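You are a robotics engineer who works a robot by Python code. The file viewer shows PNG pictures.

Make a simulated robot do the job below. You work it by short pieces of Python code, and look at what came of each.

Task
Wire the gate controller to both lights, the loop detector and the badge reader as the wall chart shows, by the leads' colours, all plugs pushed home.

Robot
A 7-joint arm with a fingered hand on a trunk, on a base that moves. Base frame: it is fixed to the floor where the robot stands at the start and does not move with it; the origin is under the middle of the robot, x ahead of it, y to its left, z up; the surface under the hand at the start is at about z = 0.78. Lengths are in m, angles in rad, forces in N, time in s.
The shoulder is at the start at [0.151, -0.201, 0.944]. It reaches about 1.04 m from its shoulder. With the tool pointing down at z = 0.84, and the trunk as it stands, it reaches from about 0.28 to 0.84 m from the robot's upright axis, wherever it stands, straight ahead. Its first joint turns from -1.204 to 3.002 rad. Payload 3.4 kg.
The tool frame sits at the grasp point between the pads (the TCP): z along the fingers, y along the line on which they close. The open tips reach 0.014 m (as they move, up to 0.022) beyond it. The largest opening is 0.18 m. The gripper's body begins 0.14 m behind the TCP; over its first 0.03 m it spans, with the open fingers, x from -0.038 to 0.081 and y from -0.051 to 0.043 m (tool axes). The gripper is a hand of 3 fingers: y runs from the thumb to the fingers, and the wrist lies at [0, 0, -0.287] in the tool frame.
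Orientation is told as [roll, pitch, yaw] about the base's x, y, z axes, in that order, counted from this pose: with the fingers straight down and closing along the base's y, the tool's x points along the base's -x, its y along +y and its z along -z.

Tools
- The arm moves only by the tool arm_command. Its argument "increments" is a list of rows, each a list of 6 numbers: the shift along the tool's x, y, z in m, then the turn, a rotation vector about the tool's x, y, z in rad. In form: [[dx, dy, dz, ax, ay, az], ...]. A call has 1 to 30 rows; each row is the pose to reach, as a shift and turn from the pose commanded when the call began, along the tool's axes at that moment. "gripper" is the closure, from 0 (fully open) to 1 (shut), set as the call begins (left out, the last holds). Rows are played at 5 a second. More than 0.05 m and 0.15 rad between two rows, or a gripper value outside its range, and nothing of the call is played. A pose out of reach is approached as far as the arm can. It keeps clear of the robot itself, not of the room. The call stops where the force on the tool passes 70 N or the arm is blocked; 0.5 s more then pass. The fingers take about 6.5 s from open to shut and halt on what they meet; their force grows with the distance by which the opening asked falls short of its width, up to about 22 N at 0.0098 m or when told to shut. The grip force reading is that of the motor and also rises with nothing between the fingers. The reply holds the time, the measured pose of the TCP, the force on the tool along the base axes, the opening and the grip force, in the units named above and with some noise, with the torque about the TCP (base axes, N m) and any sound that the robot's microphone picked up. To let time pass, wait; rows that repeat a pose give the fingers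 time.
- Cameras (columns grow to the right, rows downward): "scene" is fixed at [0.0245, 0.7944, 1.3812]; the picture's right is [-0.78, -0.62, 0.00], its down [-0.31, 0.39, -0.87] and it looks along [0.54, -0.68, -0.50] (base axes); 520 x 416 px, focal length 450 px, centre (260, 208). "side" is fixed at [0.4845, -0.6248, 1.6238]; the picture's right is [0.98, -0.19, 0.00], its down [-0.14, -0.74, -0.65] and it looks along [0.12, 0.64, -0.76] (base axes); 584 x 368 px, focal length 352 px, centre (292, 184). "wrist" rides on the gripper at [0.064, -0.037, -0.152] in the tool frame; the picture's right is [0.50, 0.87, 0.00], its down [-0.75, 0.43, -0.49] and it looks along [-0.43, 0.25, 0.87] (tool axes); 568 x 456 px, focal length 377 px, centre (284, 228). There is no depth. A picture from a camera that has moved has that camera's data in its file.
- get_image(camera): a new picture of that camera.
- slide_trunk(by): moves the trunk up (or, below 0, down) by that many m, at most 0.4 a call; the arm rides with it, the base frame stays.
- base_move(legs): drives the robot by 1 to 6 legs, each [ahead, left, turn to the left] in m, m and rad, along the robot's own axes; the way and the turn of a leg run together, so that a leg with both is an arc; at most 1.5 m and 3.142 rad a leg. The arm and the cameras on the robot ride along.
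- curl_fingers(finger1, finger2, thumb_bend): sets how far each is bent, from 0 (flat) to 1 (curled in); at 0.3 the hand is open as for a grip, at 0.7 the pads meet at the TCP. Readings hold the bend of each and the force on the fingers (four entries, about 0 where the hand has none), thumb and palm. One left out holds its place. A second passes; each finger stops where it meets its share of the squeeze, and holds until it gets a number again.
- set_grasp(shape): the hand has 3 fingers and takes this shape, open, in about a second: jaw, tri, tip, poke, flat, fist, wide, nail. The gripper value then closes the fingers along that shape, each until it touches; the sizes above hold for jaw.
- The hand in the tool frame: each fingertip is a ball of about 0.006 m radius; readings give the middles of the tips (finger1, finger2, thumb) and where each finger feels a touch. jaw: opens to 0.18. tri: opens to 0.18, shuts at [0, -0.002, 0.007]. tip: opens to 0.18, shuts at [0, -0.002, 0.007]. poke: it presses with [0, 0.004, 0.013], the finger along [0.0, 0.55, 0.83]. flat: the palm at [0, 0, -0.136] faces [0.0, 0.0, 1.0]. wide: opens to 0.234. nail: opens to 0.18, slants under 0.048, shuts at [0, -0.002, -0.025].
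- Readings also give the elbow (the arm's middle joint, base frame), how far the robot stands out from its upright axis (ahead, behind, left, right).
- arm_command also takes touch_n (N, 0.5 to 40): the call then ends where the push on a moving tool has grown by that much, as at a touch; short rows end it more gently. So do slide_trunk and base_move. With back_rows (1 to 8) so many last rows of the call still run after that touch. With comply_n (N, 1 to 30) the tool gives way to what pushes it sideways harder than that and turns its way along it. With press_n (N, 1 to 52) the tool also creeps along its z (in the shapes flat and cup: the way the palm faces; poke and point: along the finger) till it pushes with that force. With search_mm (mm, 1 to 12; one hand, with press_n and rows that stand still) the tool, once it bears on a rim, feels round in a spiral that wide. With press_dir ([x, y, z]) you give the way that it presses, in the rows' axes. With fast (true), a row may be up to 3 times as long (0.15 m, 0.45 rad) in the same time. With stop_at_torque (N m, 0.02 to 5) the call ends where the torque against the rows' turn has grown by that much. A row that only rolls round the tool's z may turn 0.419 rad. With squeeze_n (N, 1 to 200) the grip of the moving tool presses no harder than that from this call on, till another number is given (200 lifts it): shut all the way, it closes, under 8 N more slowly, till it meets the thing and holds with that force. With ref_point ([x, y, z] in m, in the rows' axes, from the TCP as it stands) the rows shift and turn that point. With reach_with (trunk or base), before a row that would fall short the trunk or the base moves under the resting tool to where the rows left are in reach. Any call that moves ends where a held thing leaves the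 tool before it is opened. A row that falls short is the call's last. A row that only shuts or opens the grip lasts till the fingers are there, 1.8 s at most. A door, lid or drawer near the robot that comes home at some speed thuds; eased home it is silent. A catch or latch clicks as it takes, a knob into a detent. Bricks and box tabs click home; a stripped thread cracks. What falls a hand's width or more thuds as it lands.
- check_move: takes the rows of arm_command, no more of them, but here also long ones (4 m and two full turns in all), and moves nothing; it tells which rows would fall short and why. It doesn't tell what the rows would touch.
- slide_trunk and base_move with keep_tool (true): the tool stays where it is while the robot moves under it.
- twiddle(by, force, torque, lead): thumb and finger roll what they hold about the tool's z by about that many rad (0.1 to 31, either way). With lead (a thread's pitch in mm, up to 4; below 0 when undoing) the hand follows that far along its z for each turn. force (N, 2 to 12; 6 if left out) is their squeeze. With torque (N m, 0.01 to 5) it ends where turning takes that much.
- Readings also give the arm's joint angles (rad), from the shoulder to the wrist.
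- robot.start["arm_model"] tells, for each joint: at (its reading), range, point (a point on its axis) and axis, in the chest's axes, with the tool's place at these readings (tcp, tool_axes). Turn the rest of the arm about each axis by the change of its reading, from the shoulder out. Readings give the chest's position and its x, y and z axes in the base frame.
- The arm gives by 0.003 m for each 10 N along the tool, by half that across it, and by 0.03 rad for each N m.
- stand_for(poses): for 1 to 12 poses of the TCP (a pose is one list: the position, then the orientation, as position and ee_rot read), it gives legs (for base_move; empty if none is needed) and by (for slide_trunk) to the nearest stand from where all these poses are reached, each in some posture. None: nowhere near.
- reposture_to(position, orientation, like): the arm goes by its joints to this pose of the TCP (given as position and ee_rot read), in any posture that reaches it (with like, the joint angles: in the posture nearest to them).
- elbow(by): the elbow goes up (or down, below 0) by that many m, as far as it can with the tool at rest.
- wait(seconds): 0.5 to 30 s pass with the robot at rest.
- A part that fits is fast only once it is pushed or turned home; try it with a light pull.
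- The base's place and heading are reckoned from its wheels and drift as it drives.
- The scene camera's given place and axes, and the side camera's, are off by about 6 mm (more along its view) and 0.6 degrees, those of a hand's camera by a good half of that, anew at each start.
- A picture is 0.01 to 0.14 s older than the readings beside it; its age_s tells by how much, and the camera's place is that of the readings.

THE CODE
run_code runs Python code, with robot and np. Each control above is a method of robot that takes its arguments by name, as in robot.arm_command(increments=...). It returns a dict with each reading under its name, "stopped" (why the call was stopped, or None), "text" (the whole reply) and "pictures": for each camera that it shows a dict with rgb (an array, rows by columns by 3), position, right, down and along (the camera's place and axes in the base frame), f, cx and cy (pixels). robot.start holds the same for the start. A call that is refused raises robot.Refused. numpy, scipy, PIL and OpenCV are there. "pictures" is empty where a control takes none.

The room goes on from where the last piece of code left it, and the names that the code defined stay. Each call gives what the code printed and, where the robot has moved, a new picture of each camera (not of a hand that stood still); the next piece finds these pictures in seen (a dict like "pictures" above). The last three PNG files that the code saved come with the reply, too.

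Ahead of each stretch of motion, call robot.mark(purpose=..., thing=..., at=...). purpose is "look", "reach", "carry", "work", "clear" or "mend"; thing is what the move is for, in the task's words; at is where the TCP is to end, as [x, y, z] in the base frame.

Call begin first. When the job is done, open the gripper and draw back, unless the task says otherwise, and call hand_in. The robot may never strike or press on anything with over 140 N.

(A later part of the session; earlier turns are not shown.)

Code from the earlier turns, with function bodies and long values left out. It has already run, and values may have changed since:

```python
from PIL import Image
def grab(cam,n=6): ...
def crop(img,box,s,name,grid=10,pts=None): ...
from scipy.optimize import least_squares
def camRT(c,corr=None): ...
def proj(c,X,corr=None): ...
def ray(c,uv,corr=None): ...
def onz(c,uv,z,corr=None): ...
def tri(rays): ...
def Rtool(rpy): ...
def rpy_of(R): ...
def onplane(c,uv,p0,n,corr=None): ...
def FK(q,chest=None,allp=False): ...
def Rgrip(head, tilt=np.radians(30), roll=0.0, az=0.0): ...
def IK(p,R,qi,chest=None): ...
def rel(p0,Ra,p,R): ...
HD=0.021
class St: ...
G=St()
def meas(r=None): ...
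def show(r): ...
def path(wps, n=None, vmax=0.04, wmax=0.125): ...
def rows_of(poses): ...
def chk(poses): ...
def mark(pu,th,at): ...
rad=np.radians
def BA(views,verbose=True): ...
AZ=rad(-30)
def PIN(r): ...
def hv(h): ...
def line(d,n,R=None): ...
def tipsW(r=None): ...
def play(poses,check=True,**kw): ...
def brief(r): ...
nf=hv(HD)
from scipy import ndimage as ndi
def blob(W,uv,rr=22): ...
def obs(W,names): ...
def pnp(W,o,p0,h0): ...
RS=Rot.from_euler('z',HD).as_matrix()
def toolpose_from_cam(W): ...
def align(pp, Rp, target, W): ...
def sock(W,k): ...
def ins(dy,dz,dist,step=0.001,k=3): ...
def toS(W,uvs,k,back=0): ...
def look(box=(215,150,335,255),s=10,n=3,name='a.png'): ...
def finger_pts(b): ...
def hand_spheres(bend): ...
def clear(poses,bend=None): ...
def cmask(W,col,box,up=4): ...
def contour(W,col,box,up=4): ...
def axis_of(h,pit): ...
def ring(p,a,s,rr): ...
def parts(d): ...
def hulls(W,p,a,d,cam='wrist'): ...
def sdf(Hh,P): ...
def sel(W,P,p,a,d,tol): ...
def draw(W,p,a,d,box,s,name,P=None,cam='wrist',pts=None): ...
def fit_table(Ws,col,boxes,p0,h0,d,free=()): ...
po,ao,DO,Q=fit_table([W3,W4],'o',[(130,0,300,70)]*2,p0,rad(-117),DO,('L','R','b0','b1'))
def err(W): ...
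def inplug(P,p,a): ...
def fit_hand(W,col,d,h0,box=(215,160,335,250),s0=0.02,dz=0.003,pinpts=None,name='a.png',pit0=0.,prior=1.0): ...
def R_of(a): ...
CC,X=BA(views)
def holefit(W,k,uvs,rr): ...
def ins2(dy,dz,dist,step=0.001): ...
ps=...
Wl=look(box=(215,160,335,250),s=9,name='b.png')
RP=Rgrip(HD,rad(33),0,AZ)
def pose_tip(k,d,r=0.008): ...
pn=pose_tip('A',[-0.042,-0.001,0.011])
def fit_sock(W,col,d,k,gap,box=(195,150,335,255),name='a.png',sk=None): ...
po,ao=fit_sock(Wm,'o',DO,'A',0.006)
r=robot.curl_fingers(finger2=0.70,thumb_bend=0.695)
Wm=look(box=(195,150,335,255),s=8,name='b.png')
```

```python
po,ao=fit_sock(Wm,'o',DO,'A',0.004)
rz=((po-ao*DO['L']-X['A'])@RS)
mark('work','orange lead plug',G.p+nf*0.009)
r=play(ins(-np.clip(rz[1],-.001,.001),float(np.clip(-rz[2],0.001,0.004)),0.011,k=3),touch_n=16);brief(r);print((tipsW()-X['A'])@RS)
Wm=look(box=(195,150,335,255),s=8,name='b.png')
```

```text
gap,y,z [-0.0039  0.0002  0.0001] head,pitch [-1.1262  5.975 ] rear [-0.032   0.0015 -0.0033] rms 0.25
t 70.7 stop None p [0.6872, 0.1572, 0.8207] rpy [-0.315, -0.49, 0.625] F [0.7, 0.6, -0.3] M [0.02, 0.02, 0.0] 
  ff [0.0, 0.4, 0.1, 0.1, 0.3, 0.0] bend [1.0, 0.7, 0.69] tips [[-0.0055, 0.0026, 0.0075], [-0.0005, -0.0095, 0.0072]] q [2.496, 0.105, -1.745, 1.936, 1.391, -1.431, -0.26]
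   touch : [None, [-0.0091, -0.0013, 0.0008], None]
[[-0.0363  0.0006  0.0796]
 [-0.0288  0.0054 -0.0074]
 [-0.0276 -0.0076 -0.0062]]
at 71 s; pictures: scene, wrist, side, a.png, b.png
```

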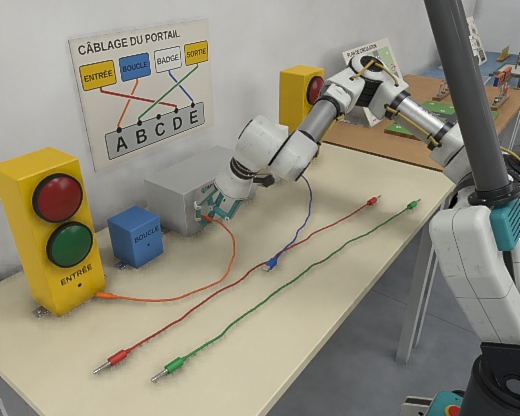

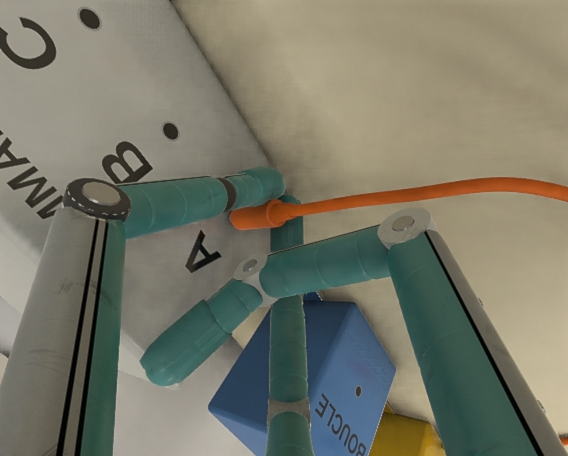

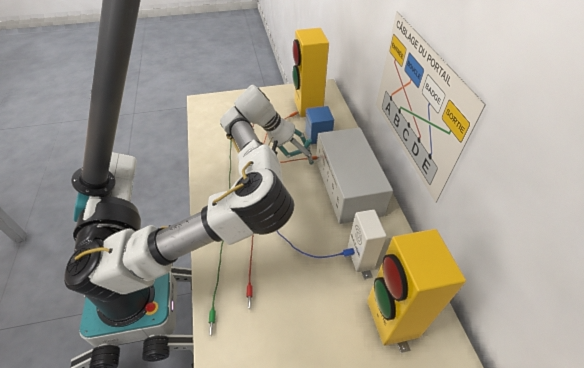

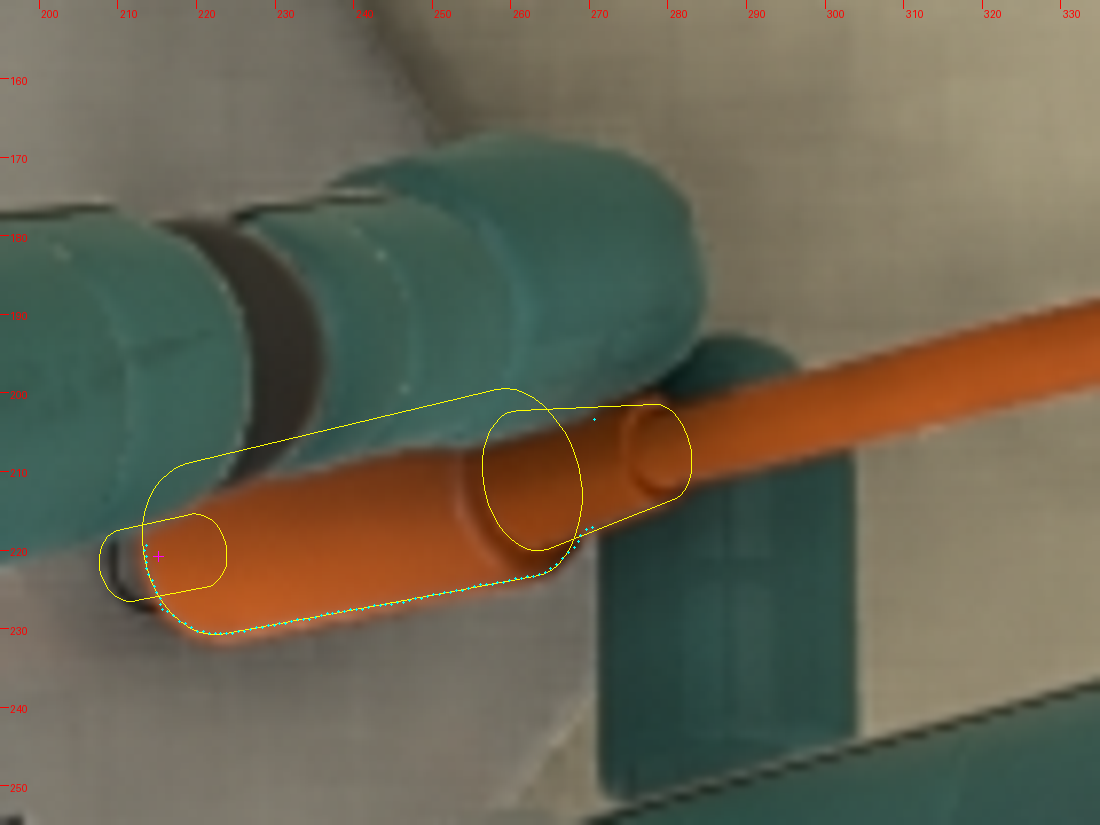

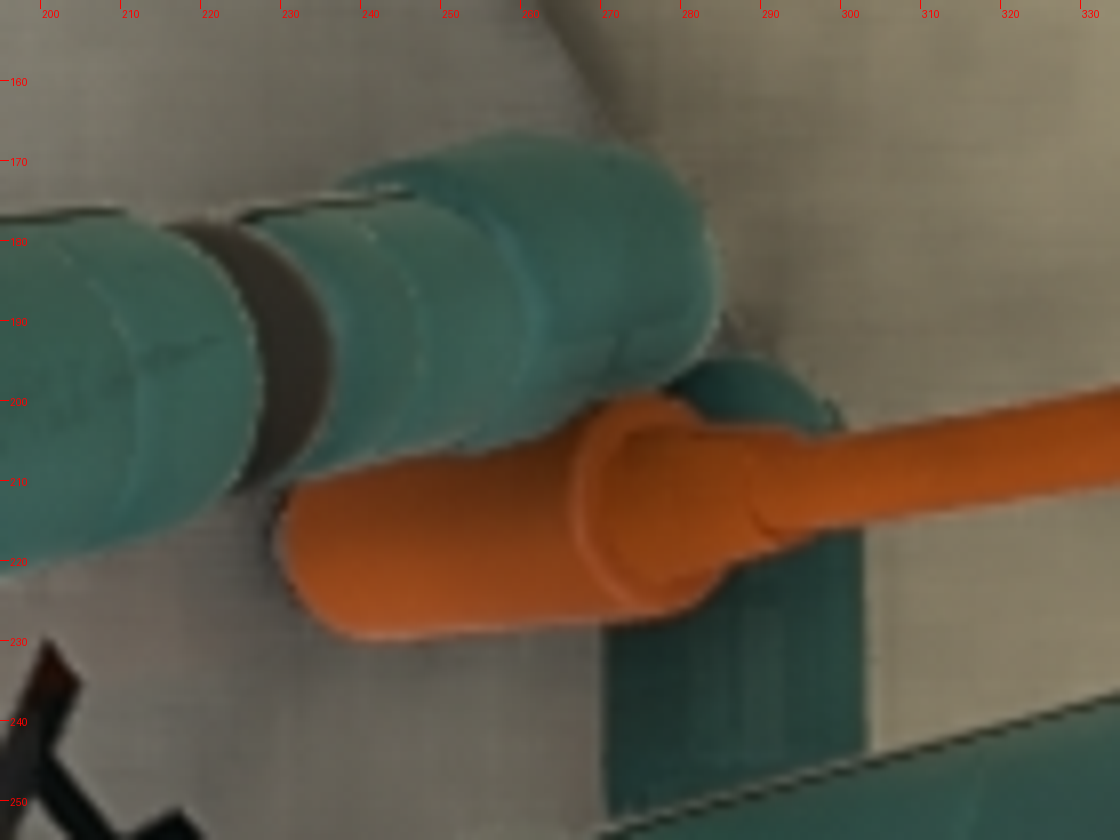

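```python
po,ao=fit_sock(Wm,'o',DO,'A',0.004)
mark('mend','orange lead plug',G.p-nf*0.011)
r=robot.curl_fingers(finger2=0.65,thumb_bend=0.65);G.last=r
r=play(path([(G.p+RS@np.array([-0.0115,0.0015,0.001]),G.R)],n=4));brief(r);print((tipsW()-X['A'])@RS)
Wn=look(box=(195,150,335,255),s=8,name='b.png')
po,ao=fit_sock(Wn,'o',DO,'A',0.004)
```

```text
gap,y,z [-0.0038 -0.0005 -0.0003] head,pitch [-3.8004  2.1015] rear [-0.0319  0.0023 -0.0015] rms 0.63
t 72.8 stop None p [0.6746, 0.1572, 0.8221] rpy [-0.315, -0.49, 0.625] F [-2.0, -1.0, 0.0] M [0.02, 0.02, 0.01] 
  ff [0.0, 0.0, 0.0, 0.1, 0.0, 0.1] bend [1.0, 0.65, 0.65] tips [[-0.0154, 0.0084, 0.0066], [-0.0001, -0.0178, 0.006]] q [2.501, 0.101, -1.737, 1.962, 1.396, -1.443, -0.234]
[[-0.0489  0.0009  0.081 ]
 [-0.0372  0.0156 -0.0022]
 [-0.0376 -0.0147 -0.0018]]
gap,y,z [ 0.0091 -0.0017 -0.0002] head,pitch [-16.4128  45.0065] rear [-0.013   0.0024 -0.0138] rms 1.1
at 73 s; pictures: scene, wrist, side, b.png, a.png
```

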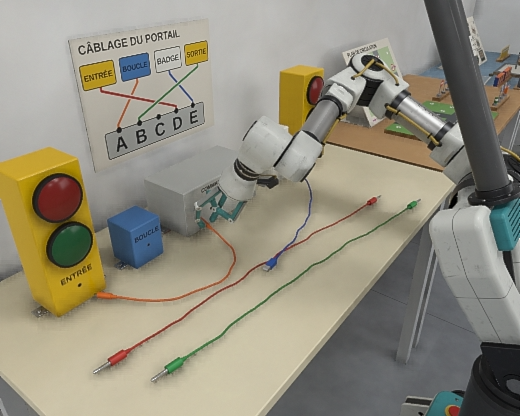

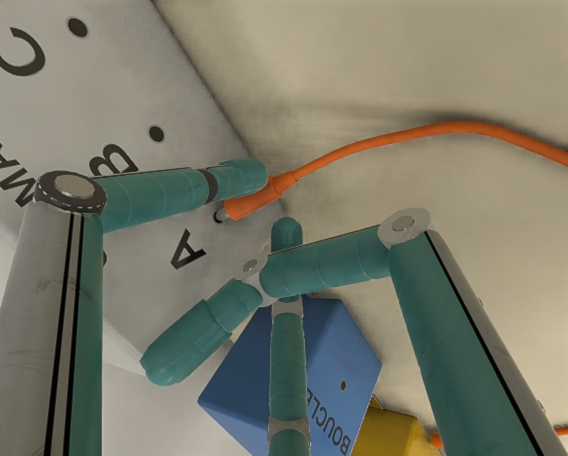

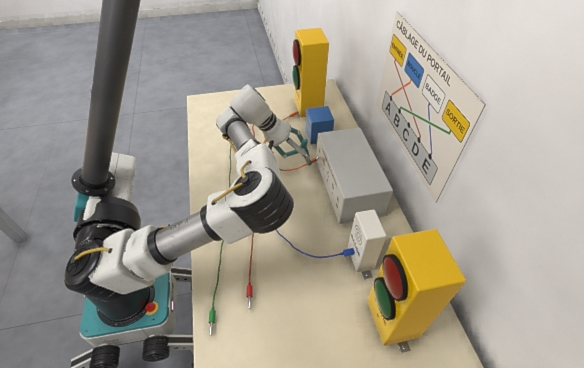

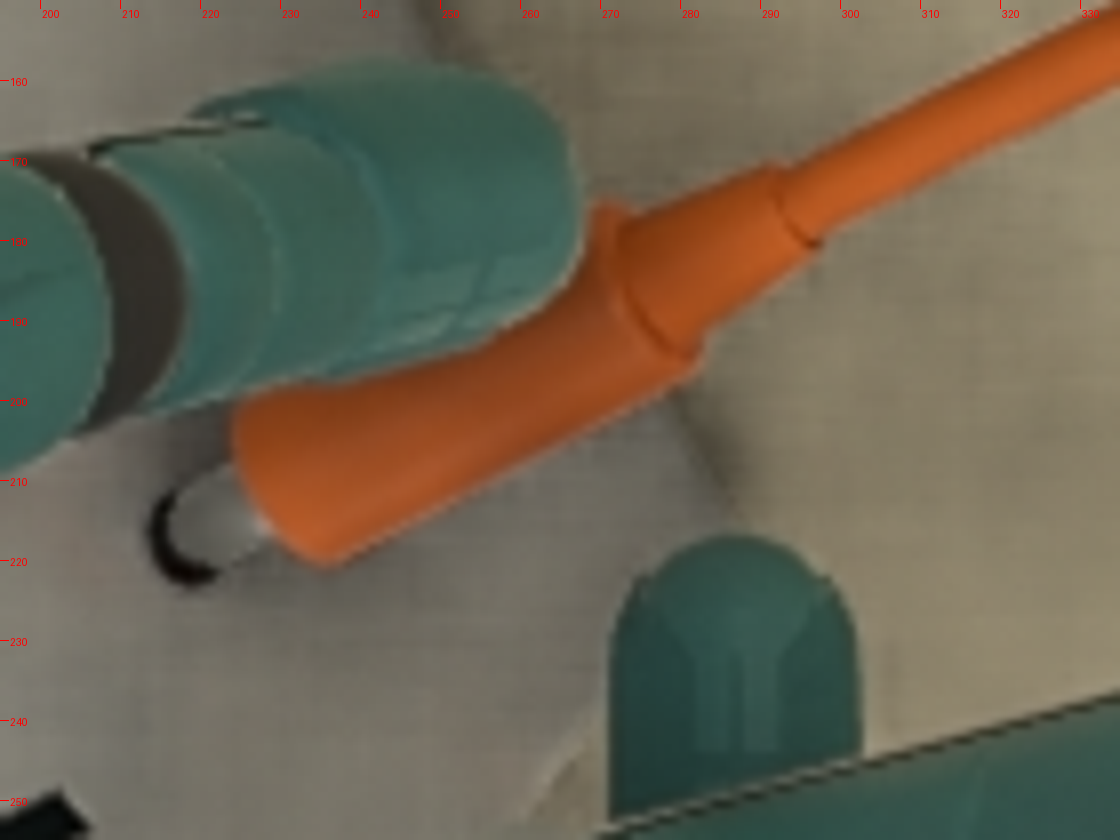

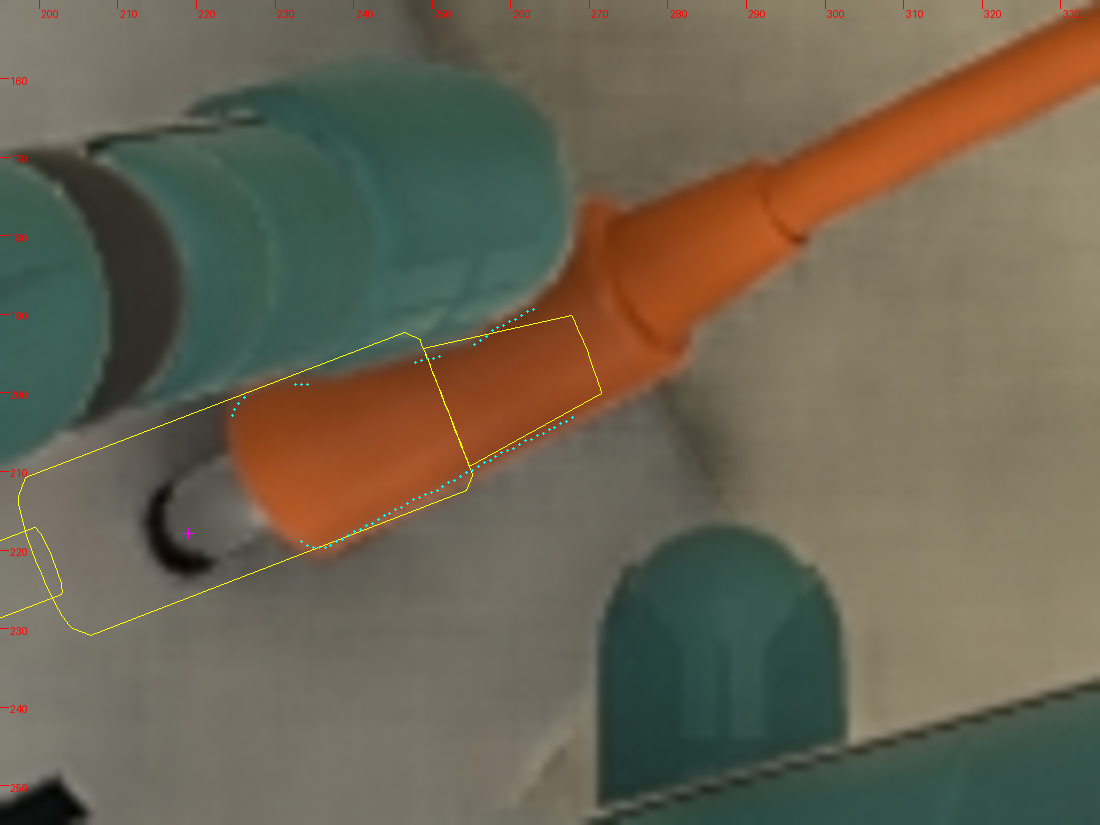

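```python
def fit_sock(W,col,d,k,gap,box=(195,150,335,255),name='a.png',sk=None,h0=HD,pit0=0.1,sg=.0004):
    P=contour(W,col,box);sk=X[k] if sk is None else sk
    x=np.array([-gap,0,0,h0,pit0])
    def un(x): a=axis_of(*x[3:]);return sk+RS@np.r_[0,x[1:3]]+a*x[0],a
    for tol in (16,8,4,2):
        Q=sel(W,P,*un(x),d,tol)
        def f(x):
            Hs=hulls(W,*un(x),d);return np.r_[np.minimum(sdf(Hs[0],Q),sdf(Hs[1],Q)),x[1:3]/sg]
        s=least_squares(f,x,x_scale=[.001]*3+[.03]*2,loss='soft_l1',f_scale=0.8);x=s.x
    p,a=un(x);print('gap,y,z',x[:3],'head,pitch',np.degrees(x[3:]),'rear',(p-a*d['L']-X[k])@RS,'rms',np.sqrt(np.mean(s.fun**2)).round(2))
    draw(W,p,a,d,box,1100/(box[2]-box[0]),name,Q,pts=[proj(W,sk,CC['wrist'])]);return p,a
sk=onplane(Wn,(219.3,217.0),X['A'],nf,CC['wrist'])
po,ao=fit_sock(Wn,'o',DO,'A',0.008,pit0=rad(27),sk=sk)
D=grab('side',4);S=grab('scene',4)
draw(D,po,ao,DO,(290,145,325,178),30,'b.png',cam='side',pts=proj(D,np.array([X['A'],X['B']]),CC['side']));draw(S,po,ao,DO,(188,205,228,245),26,'c.png',cam='scene')
print((tipsW()-X['A'])@RS,(toolpose_from_cam(Wn)[0]-meas()[0]))
```

```text
gap,y,z [-0.0073 -0.0002  0.0001] head,pitch [ 1.8835 31.9305] rear [-0.0302 -0.0007 -0.0192] rms 0.27
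[[-0.0489  0.0009  0.081 ]
 [-0.0372  0.0156 -0.0022]
 [-0.0376 -0.0147 -0.0018]] [ 0.0004  0.0002 -0.0001]
at 73 s; pictures: a.png, b.png, c.png
```

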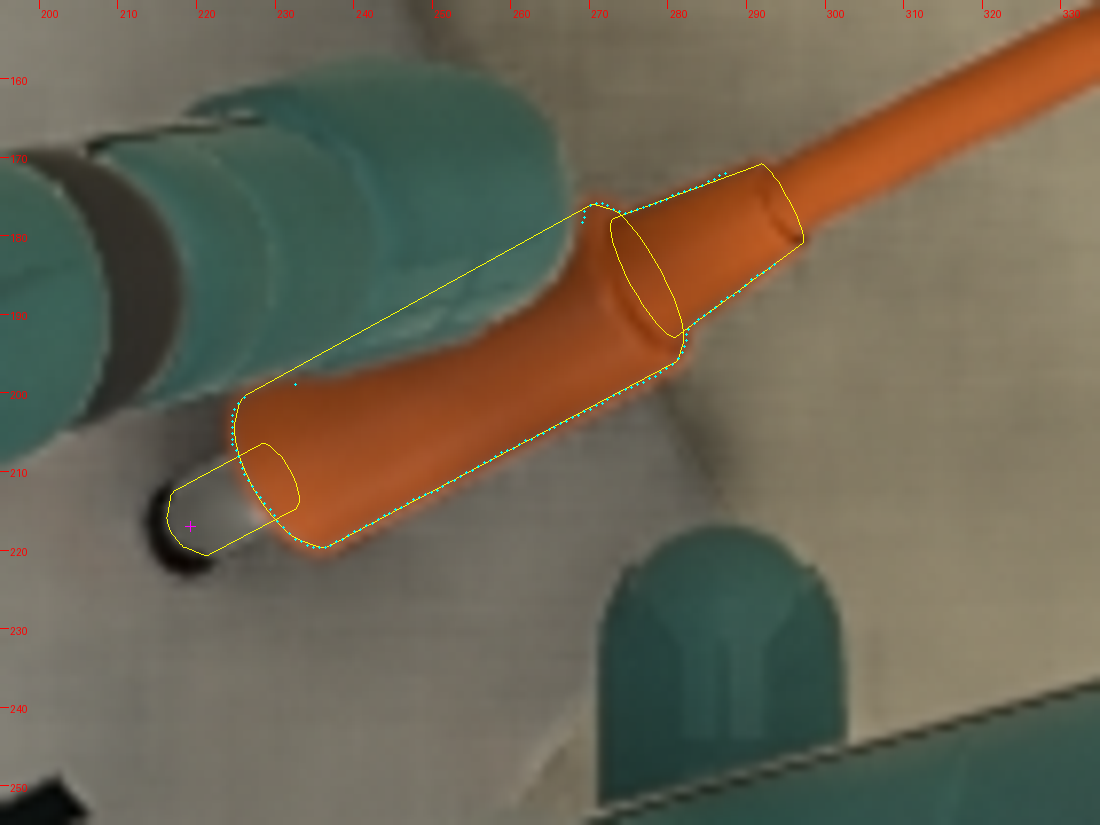

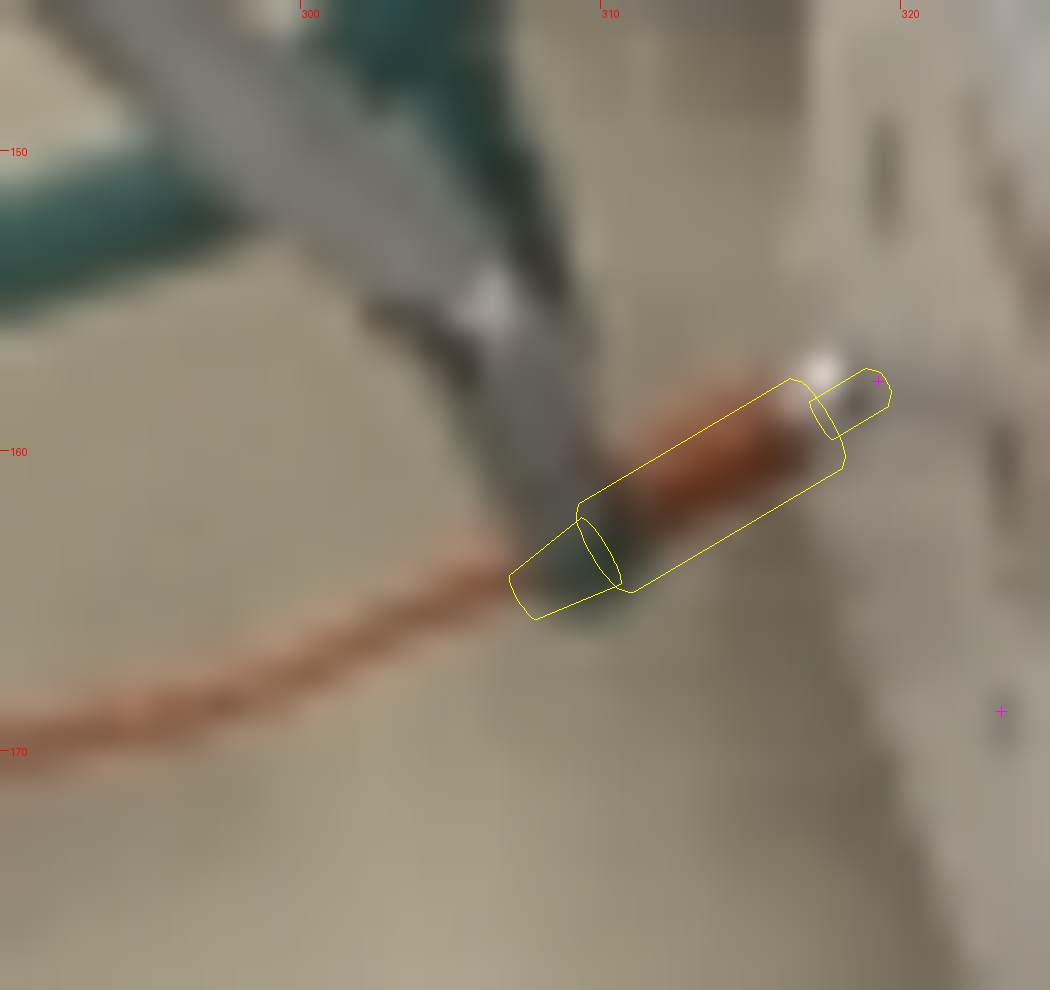

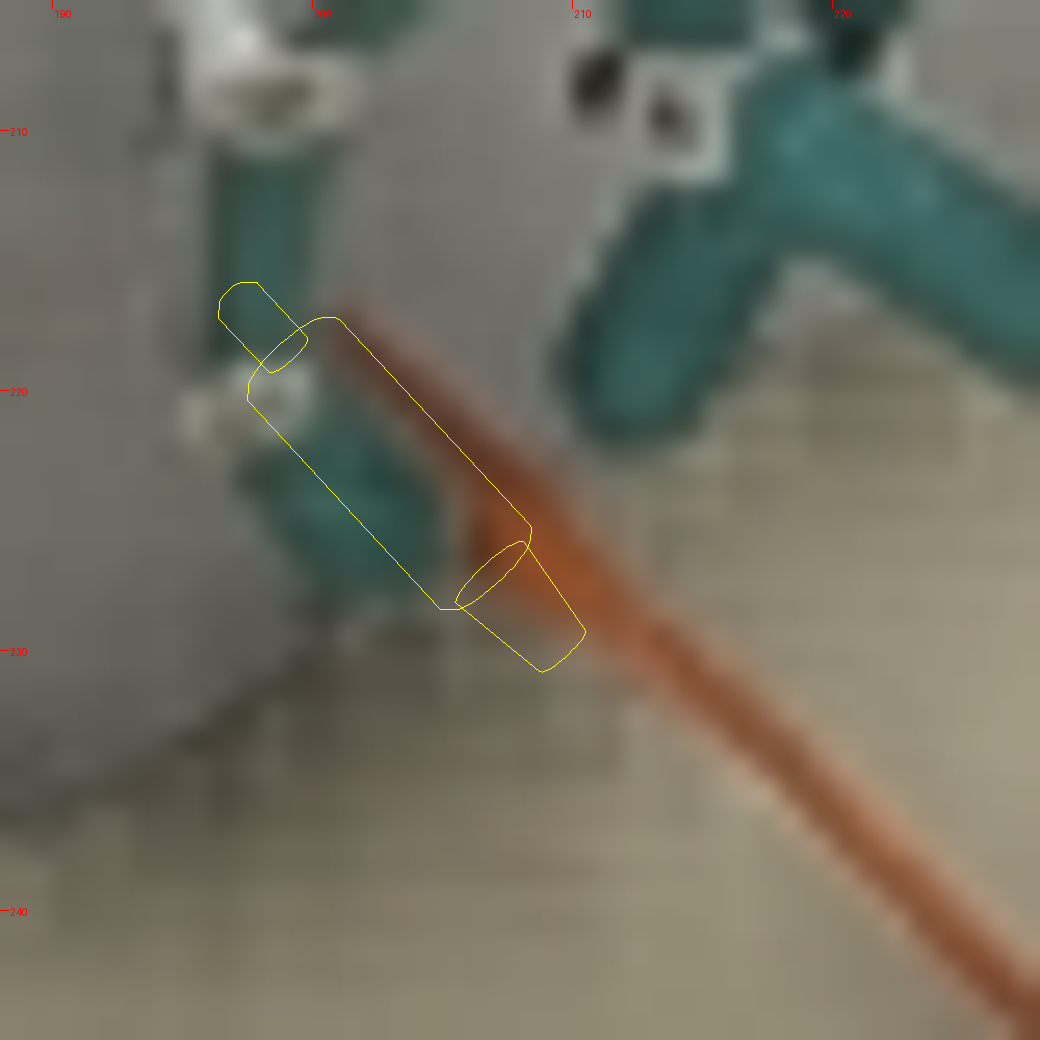

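```python
def colness(rgb,col):
    f=rgb.astype(float)+3;s=f.sum(2)
    return {'o':(f[...,0]-f[...,1])/s,'r':(f[...,0]-f[...,1])/s,'g':(2*f[...,1]-f[...,0]-f[...,2])/s,'b':(f[...,2]-f[...,1])/s}[col]
def axis_obs(V,cam,col,p,a,ss,w=4.5):
    cn=colness(V['rgb'],col);out=[]
    for s in ss:
        q=proj(V,np.array([p+a*s,p+a*(s+.001)]),CC[cam]);t=q[1]-q[0];t/=np.linalg.norm(t);n=np.array([-t[1],t[0]]);c=q[0]
        for it in range(3):
            k=np.linspace(-w,w,37);P=c+np.outer(k,n);v=ndi.map_coordinates(cn,[P[:,1]-.5,P[:,0]-.5],order=1)
            bg=max(v[0],v[-1]) if it else np.median(v);wv=np.clip(v-bg-0.2*(v.max()-bg),0,None)+1e-9;c=c+n*(wv@k)/wv.sum()
        out.append(c)
    return np.array(out)
def line_res(V,cam,p,a,U):
    q=proj(V,np.array([p,p-a*.04]),CC[cam]);t=q[1]-q[0];t/=np.linalg.norm(t);return (U-q[0])@np.array([-t[1],t[0]])
US=axis_obs(S,'scene','o',po,ao,[-.036,-.040,-.044]);UD=axis_obs(D,'side','o',po,ao,[-.008,-.014,-.043,-.047])
print(US,line_res(S,'scene',po,ao,US),UD,line_res(D,'side',po,ao,UD))
def fit_multi(W,col,d,p,a,ext,sk=None,box=(195,150,335,255),name='a.png',sL=.0005):
    P=contour(W,col,box);x=np.r_[p,np.arctan2(a[1],a[0]),np.arcsin(a[2]),d['L'],d['R']]
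    def un(x): return x[:3],axis_of(*x[3:5]),dict(d,L=x[5],R=x[6])
    for tol in (4,2):
        Q=sel(W,P,*un(x),tol)
        def f(x):
            p,a,dd=un(x);Hs=hulls(W,p,a,dd);o=[np.minimum(sdf(Hs[0],Q),sdf(Hs[1],Q)),[(x[5]-d['L'])/sL,(x[6]-d['R'])/.00015]]
            for V,cam,U in ext:o.append(line_res(V,cam,p,a,U)/0.4)
            if sk is not None:o.append(inplug(sk,p,a)[1:]/.0007)
            return np.concatenate(o)
        s=least_squares(f,x,x_scale=[.001]*3+[.03]*2+[.001]*2,loss='soft_l1',f_scale=1.0);x=s.x
    p,a,dd=un(x);print('front',p,'head,pitch',np.degrees(x[3:5]),'L,R',x[5:],[line_res(V,cam,p,a,U).round(2) for V,cam,U in ext])
    draw(W,p,a,dd,box,1100/(box[2]-box[0]),name,Q);return p,a,dd
p2,a2,dd=fit_multi(Wn,'o',DO,po,ao,[(S,'scene',US),(D,'side',UD)],sk)
print('rear',(p2-a2*dd['L']-X['A'])@RS,inplug(sk,p2,a2))
```

```text
[[210.4919 227.965 ]
 [211.8178 228.9615]
 [213.1591 229.9466]] [-2.0312 -2.3268 -2.6414] [[315.0127 159.78  ]
 [313.3942 160.62  ]
 [305.5936 164.5737]
 [304.5606 165.1729]] [0.5477 0.6518 1.235  1.2472]
front [0.7155 0.1566 0.82  ] head,pitch [ 4.7035 24.5976] L,R [0.0287 0.0056] [array([ 0.13,  0.03, -0.08]), array([0.28, 0.28, 0.39, 0.34])]
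rear [-0.0336 -0.0025 -0.0157] [ 0.0082  0.0002 -0.0002]
at 73 s; pictures: a.png
```

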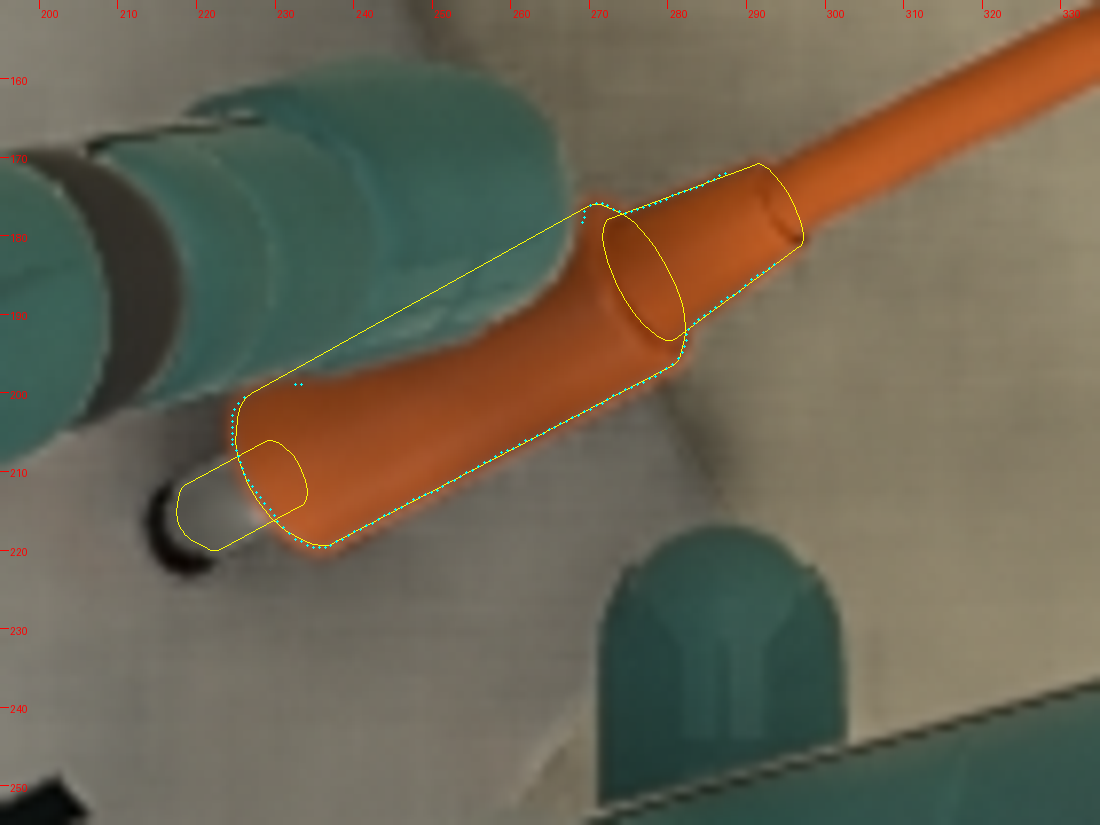

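```python
DO.update(L=0.0289,pl=0.009)
Rg=R_of(a2)@Rgrip(0,rad(24),0,AZ)
gp=p2+R_of(a2)@np.array([-0.0287-0.0068,0,0.0013])
e=err(Wn);print(e)
pg=gp-Rg@PIN(0.009)+e
ps=path([(pg,Rg)],vmax=0.006,wmax=0.07);print(clear(ps))
mark('mend','orange lead plug',pg)
r=play(ps);brief(r)
Wo=look(box=(195,150,335,255),s=8,name='b.png')
print(inplug(tipsW()[1:],p2,a2))
draw(Wo,p2,a2,dd,(195,150,335,255),8,'a.png')
```

```text
[0.0015 0.0018 0.0006]
{'ctl': (0.0261, 4, 62)}
t 74.7 stop None p [0.6744, 0.1539, 0.8084] rpy [-0.513, -0.707, 0.796] F [-0.7, 0.0, 0.0] M [0.01, -0.01, 0.01] 
  ff [0.0, 0.0, 0.1, 0.1, 0.0, 0.0] bend [1.0, 0.65, 0.65] tips [[-0.0154, 0.0084, 0.0066], [-0.0001, -0.0178, 0.006]] q [2.505, 0.103, -1.888, 2.162, 1.028, -1.457, -0.005]
[[-0.0312  0.0157  0.0043]
 [-0.0317 -0.0147  0.0048]]
at 75 s; pictures: scene, wrist, side, b.png, a.png
```

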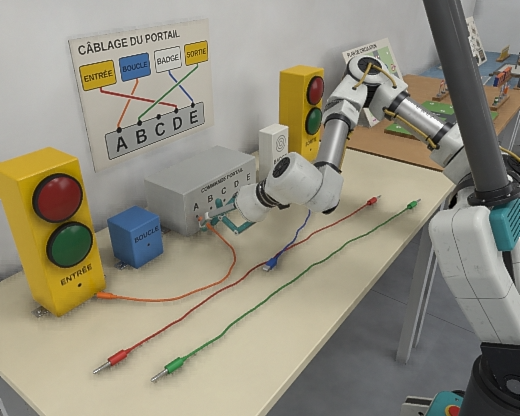

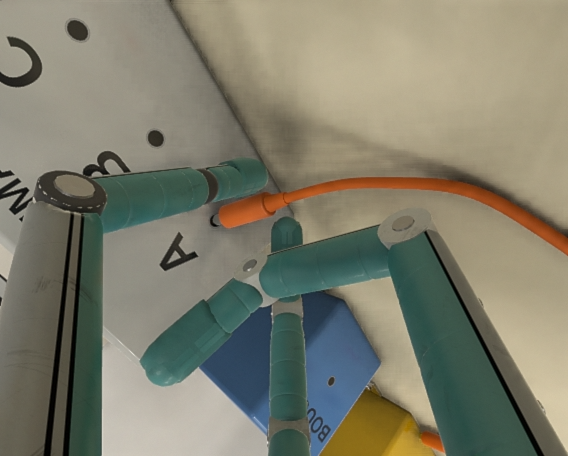

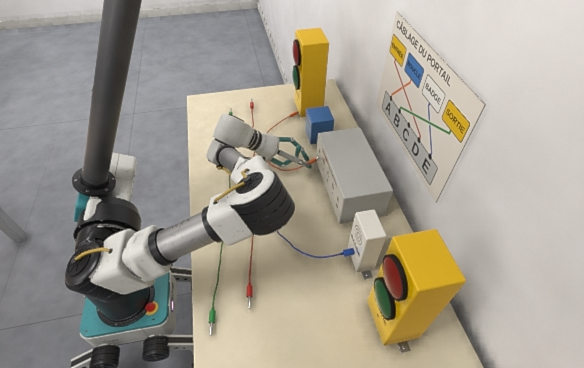

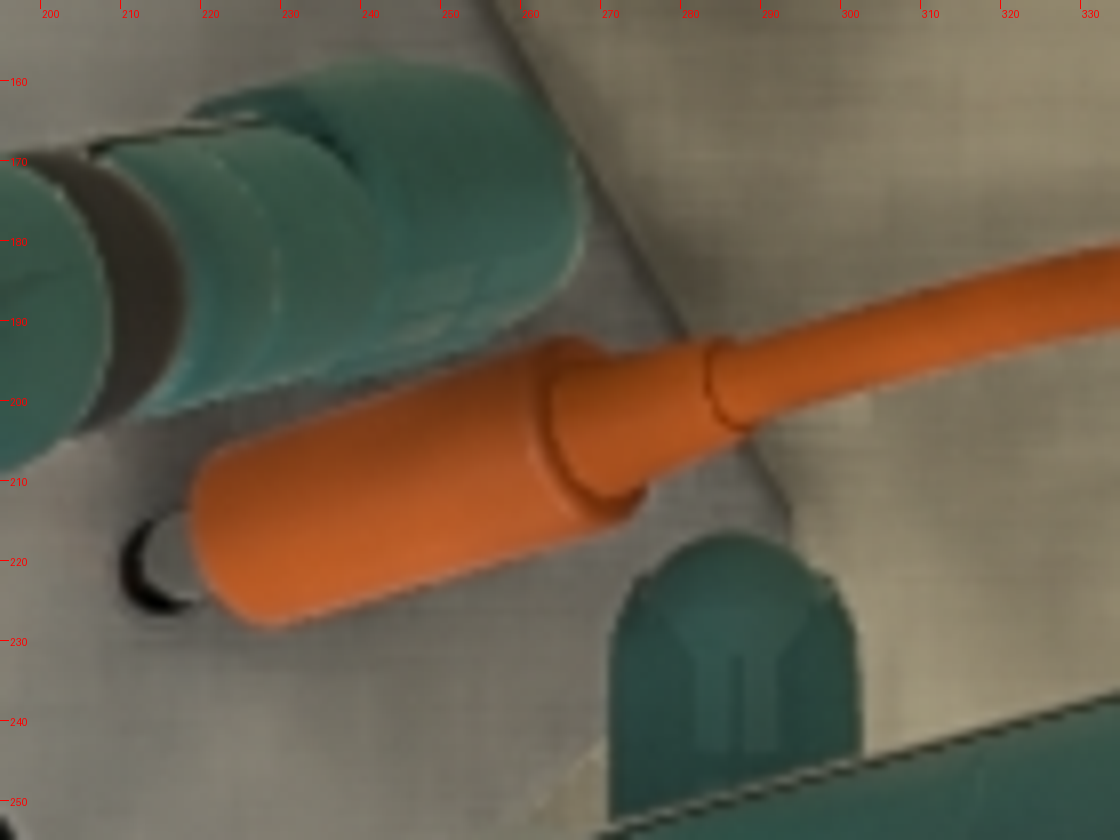

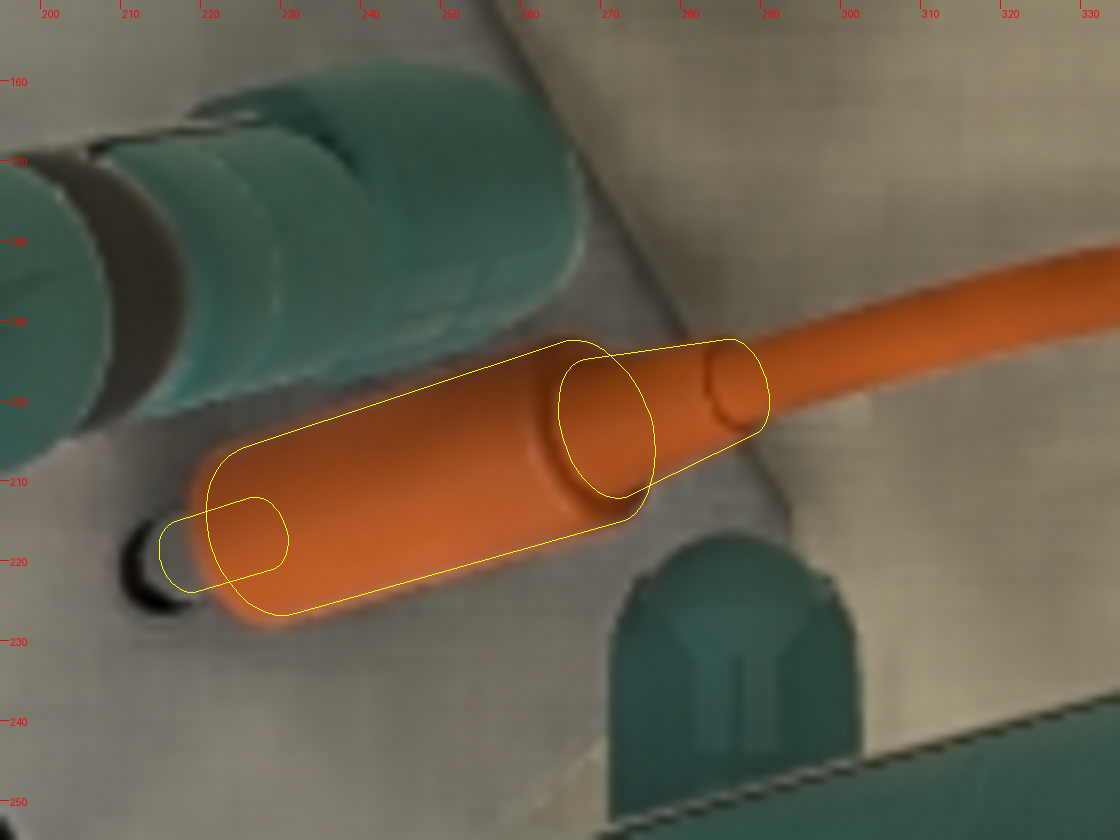

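```python
r=robot.curl_fingers(finger2=0.715,thumb_bend=0.71);G.last=r;brief(r);print(inplug(tipsW()[1:],p2,a2))
Wp=look(box=(195,150,335,255),s=8,name='b.png')
```

```text
t 75.8 stop None p [0.6745, 0.1539, 0.8084] rpy [-0.518, -0.706, 0.796] F [0.5, -0.4, 0.6] M [-0.02, 0.01, 0.01] 
  ff [0.1, 10.9, 0.1, 0.0, 10.7, 0.1] bend [1.0, 0.69, 0.7] tips [[-0.0066, 0.008, 0.0075], [0.0002, -0.0047, 0.0069]] q [2.505, 0.101, -1.89, 2.162, 1.026, -1.457, -0.005]
   mean force : [-0.08, -0.03, 0.14]
   touch : [None, [-0.0038, 0.0055, 0.009], [-0.0019, -0.0011, 0.0084]]
[[-0.0375  0.0109  0.0004]
 [-0.0374 -0.0035  0.0012]]
at 76 s; pictures: scene, wrist, side, b.png
```

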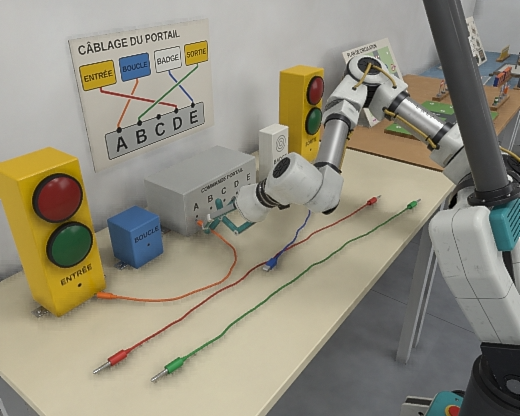

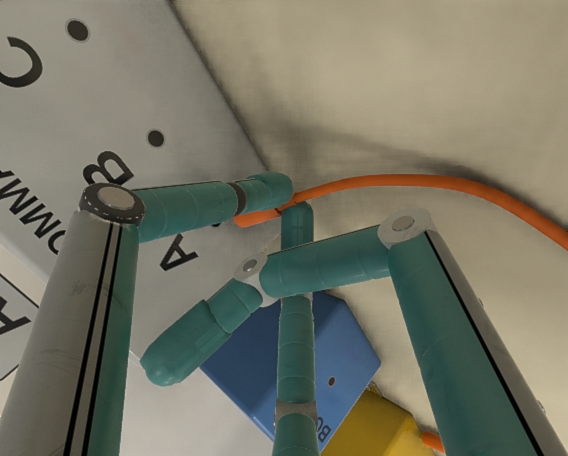

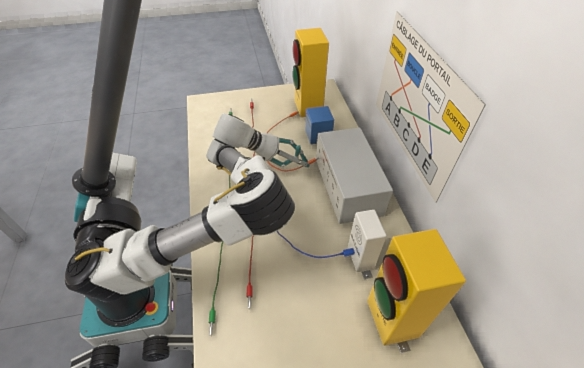

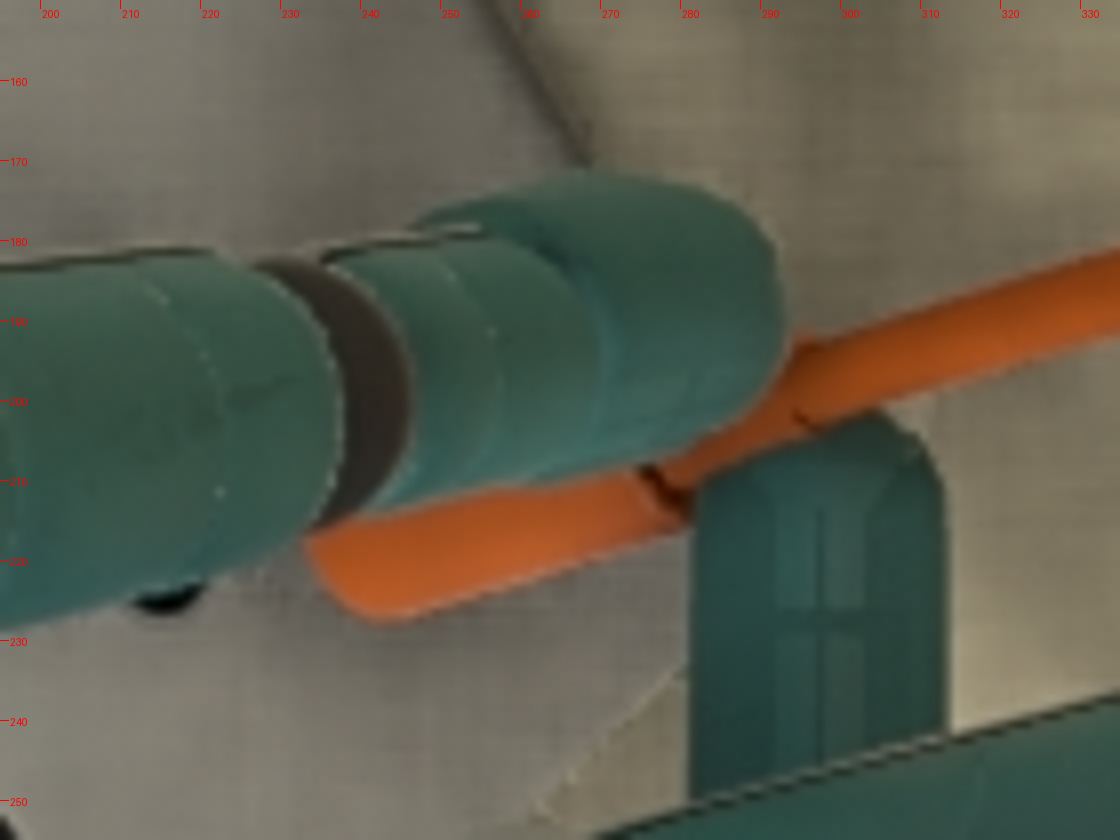

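```python
po,ao=fit_hand(Wp,'o',DO,rad(5),s0=0.035,dz=0.001,pit0=rad(24),name='c.png')
pn,Rn=align(po,R_of(axis_of(np.arctan2(ao[1],ao[0]),rad(24))),X['A']-nf*(DO['pl']+0.008),Wp)
ps=path([(pn,Rn)],vmax=0.006,wmax=0.07);print(clear(ps))
mark('mend','orange lead plug',pn)
r=play(ps);brief(r)
Wq=look(box=(195,150,335,255),s=8,name='b.png')
po,ao=fit_hand(Wq,'o',DO,HD,s0=0.035,dz=0.001)
D=grab('side',4);S=grab('scene',4)
def extviews(p,a,d,S,D,name='c.png',US=None,UD=None):
    ims=[]
    for V,cam,hw,U in ((S,'scene',22,US),(D,'side',18,UD)):
        c=proj(V,p-a*.015,CC[cam]).round().astype(int);draw(V,p,a,d,(c[0]-hw,c[1]-hw,c[0]+hw,c[1]+hw),300/hw,'_t.png',cam=cam,pts=U);ims.append(Image.open('_t.png').copy())
    import os;os.remove('_t.png')
    im=Image.new('RGB',(1200,600));im.paste(ims[0],(0,0));im.paste(ims[1],(600,0));im.save(name)
extviews(po,ao,DO,S,D)
```

```text
front [0.7193 0.1636 0.8119] head,pitch [12.0653 13.6438] rms 0.33 sd [0.0037 0.0019 0.0015 0.0258 0.0559] 
 tips [[-0.0378  0.0084  0.0011]
 [-0.0396 -0.0058  0.0023]]
{}
t 78.2 stop None p [0.6628, 0.1545, 0.8382] rpy [-0.273, -0.343, 0.483] F [-0.1, -0.4, -0.2] M [0.01, 0.03, 0.0] 
  ff [0.0, 10.4, 0.0, 0.0, 10.5, 0.1] bend [1.0, 0.69, 0.7] tips [[-0.0066, 0.008, 0.0075], [0.0002, -0.0047, 0.0069]] q [2.534, 0.037, -1.663, 1.798, 1.628, -1.555, -0.272]
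   touch : [None, [-0.0038, 0.0058, 0.0094], [-0.0018, -0.0018, 0.0077]]
front [0.6929 0.15   0.8402] head,pitch [-13.155   18.6492] rms 0.32 sd [0.0037 0.0018 0.0043 0.097  0.1781] 
 tips [[-0.0277  0.0086  0.0012]
 [-0.0253 -0.0055  0.0019]]
at 78 s; pictures: scene, wrist, side, b.png, a.png, c.png
```

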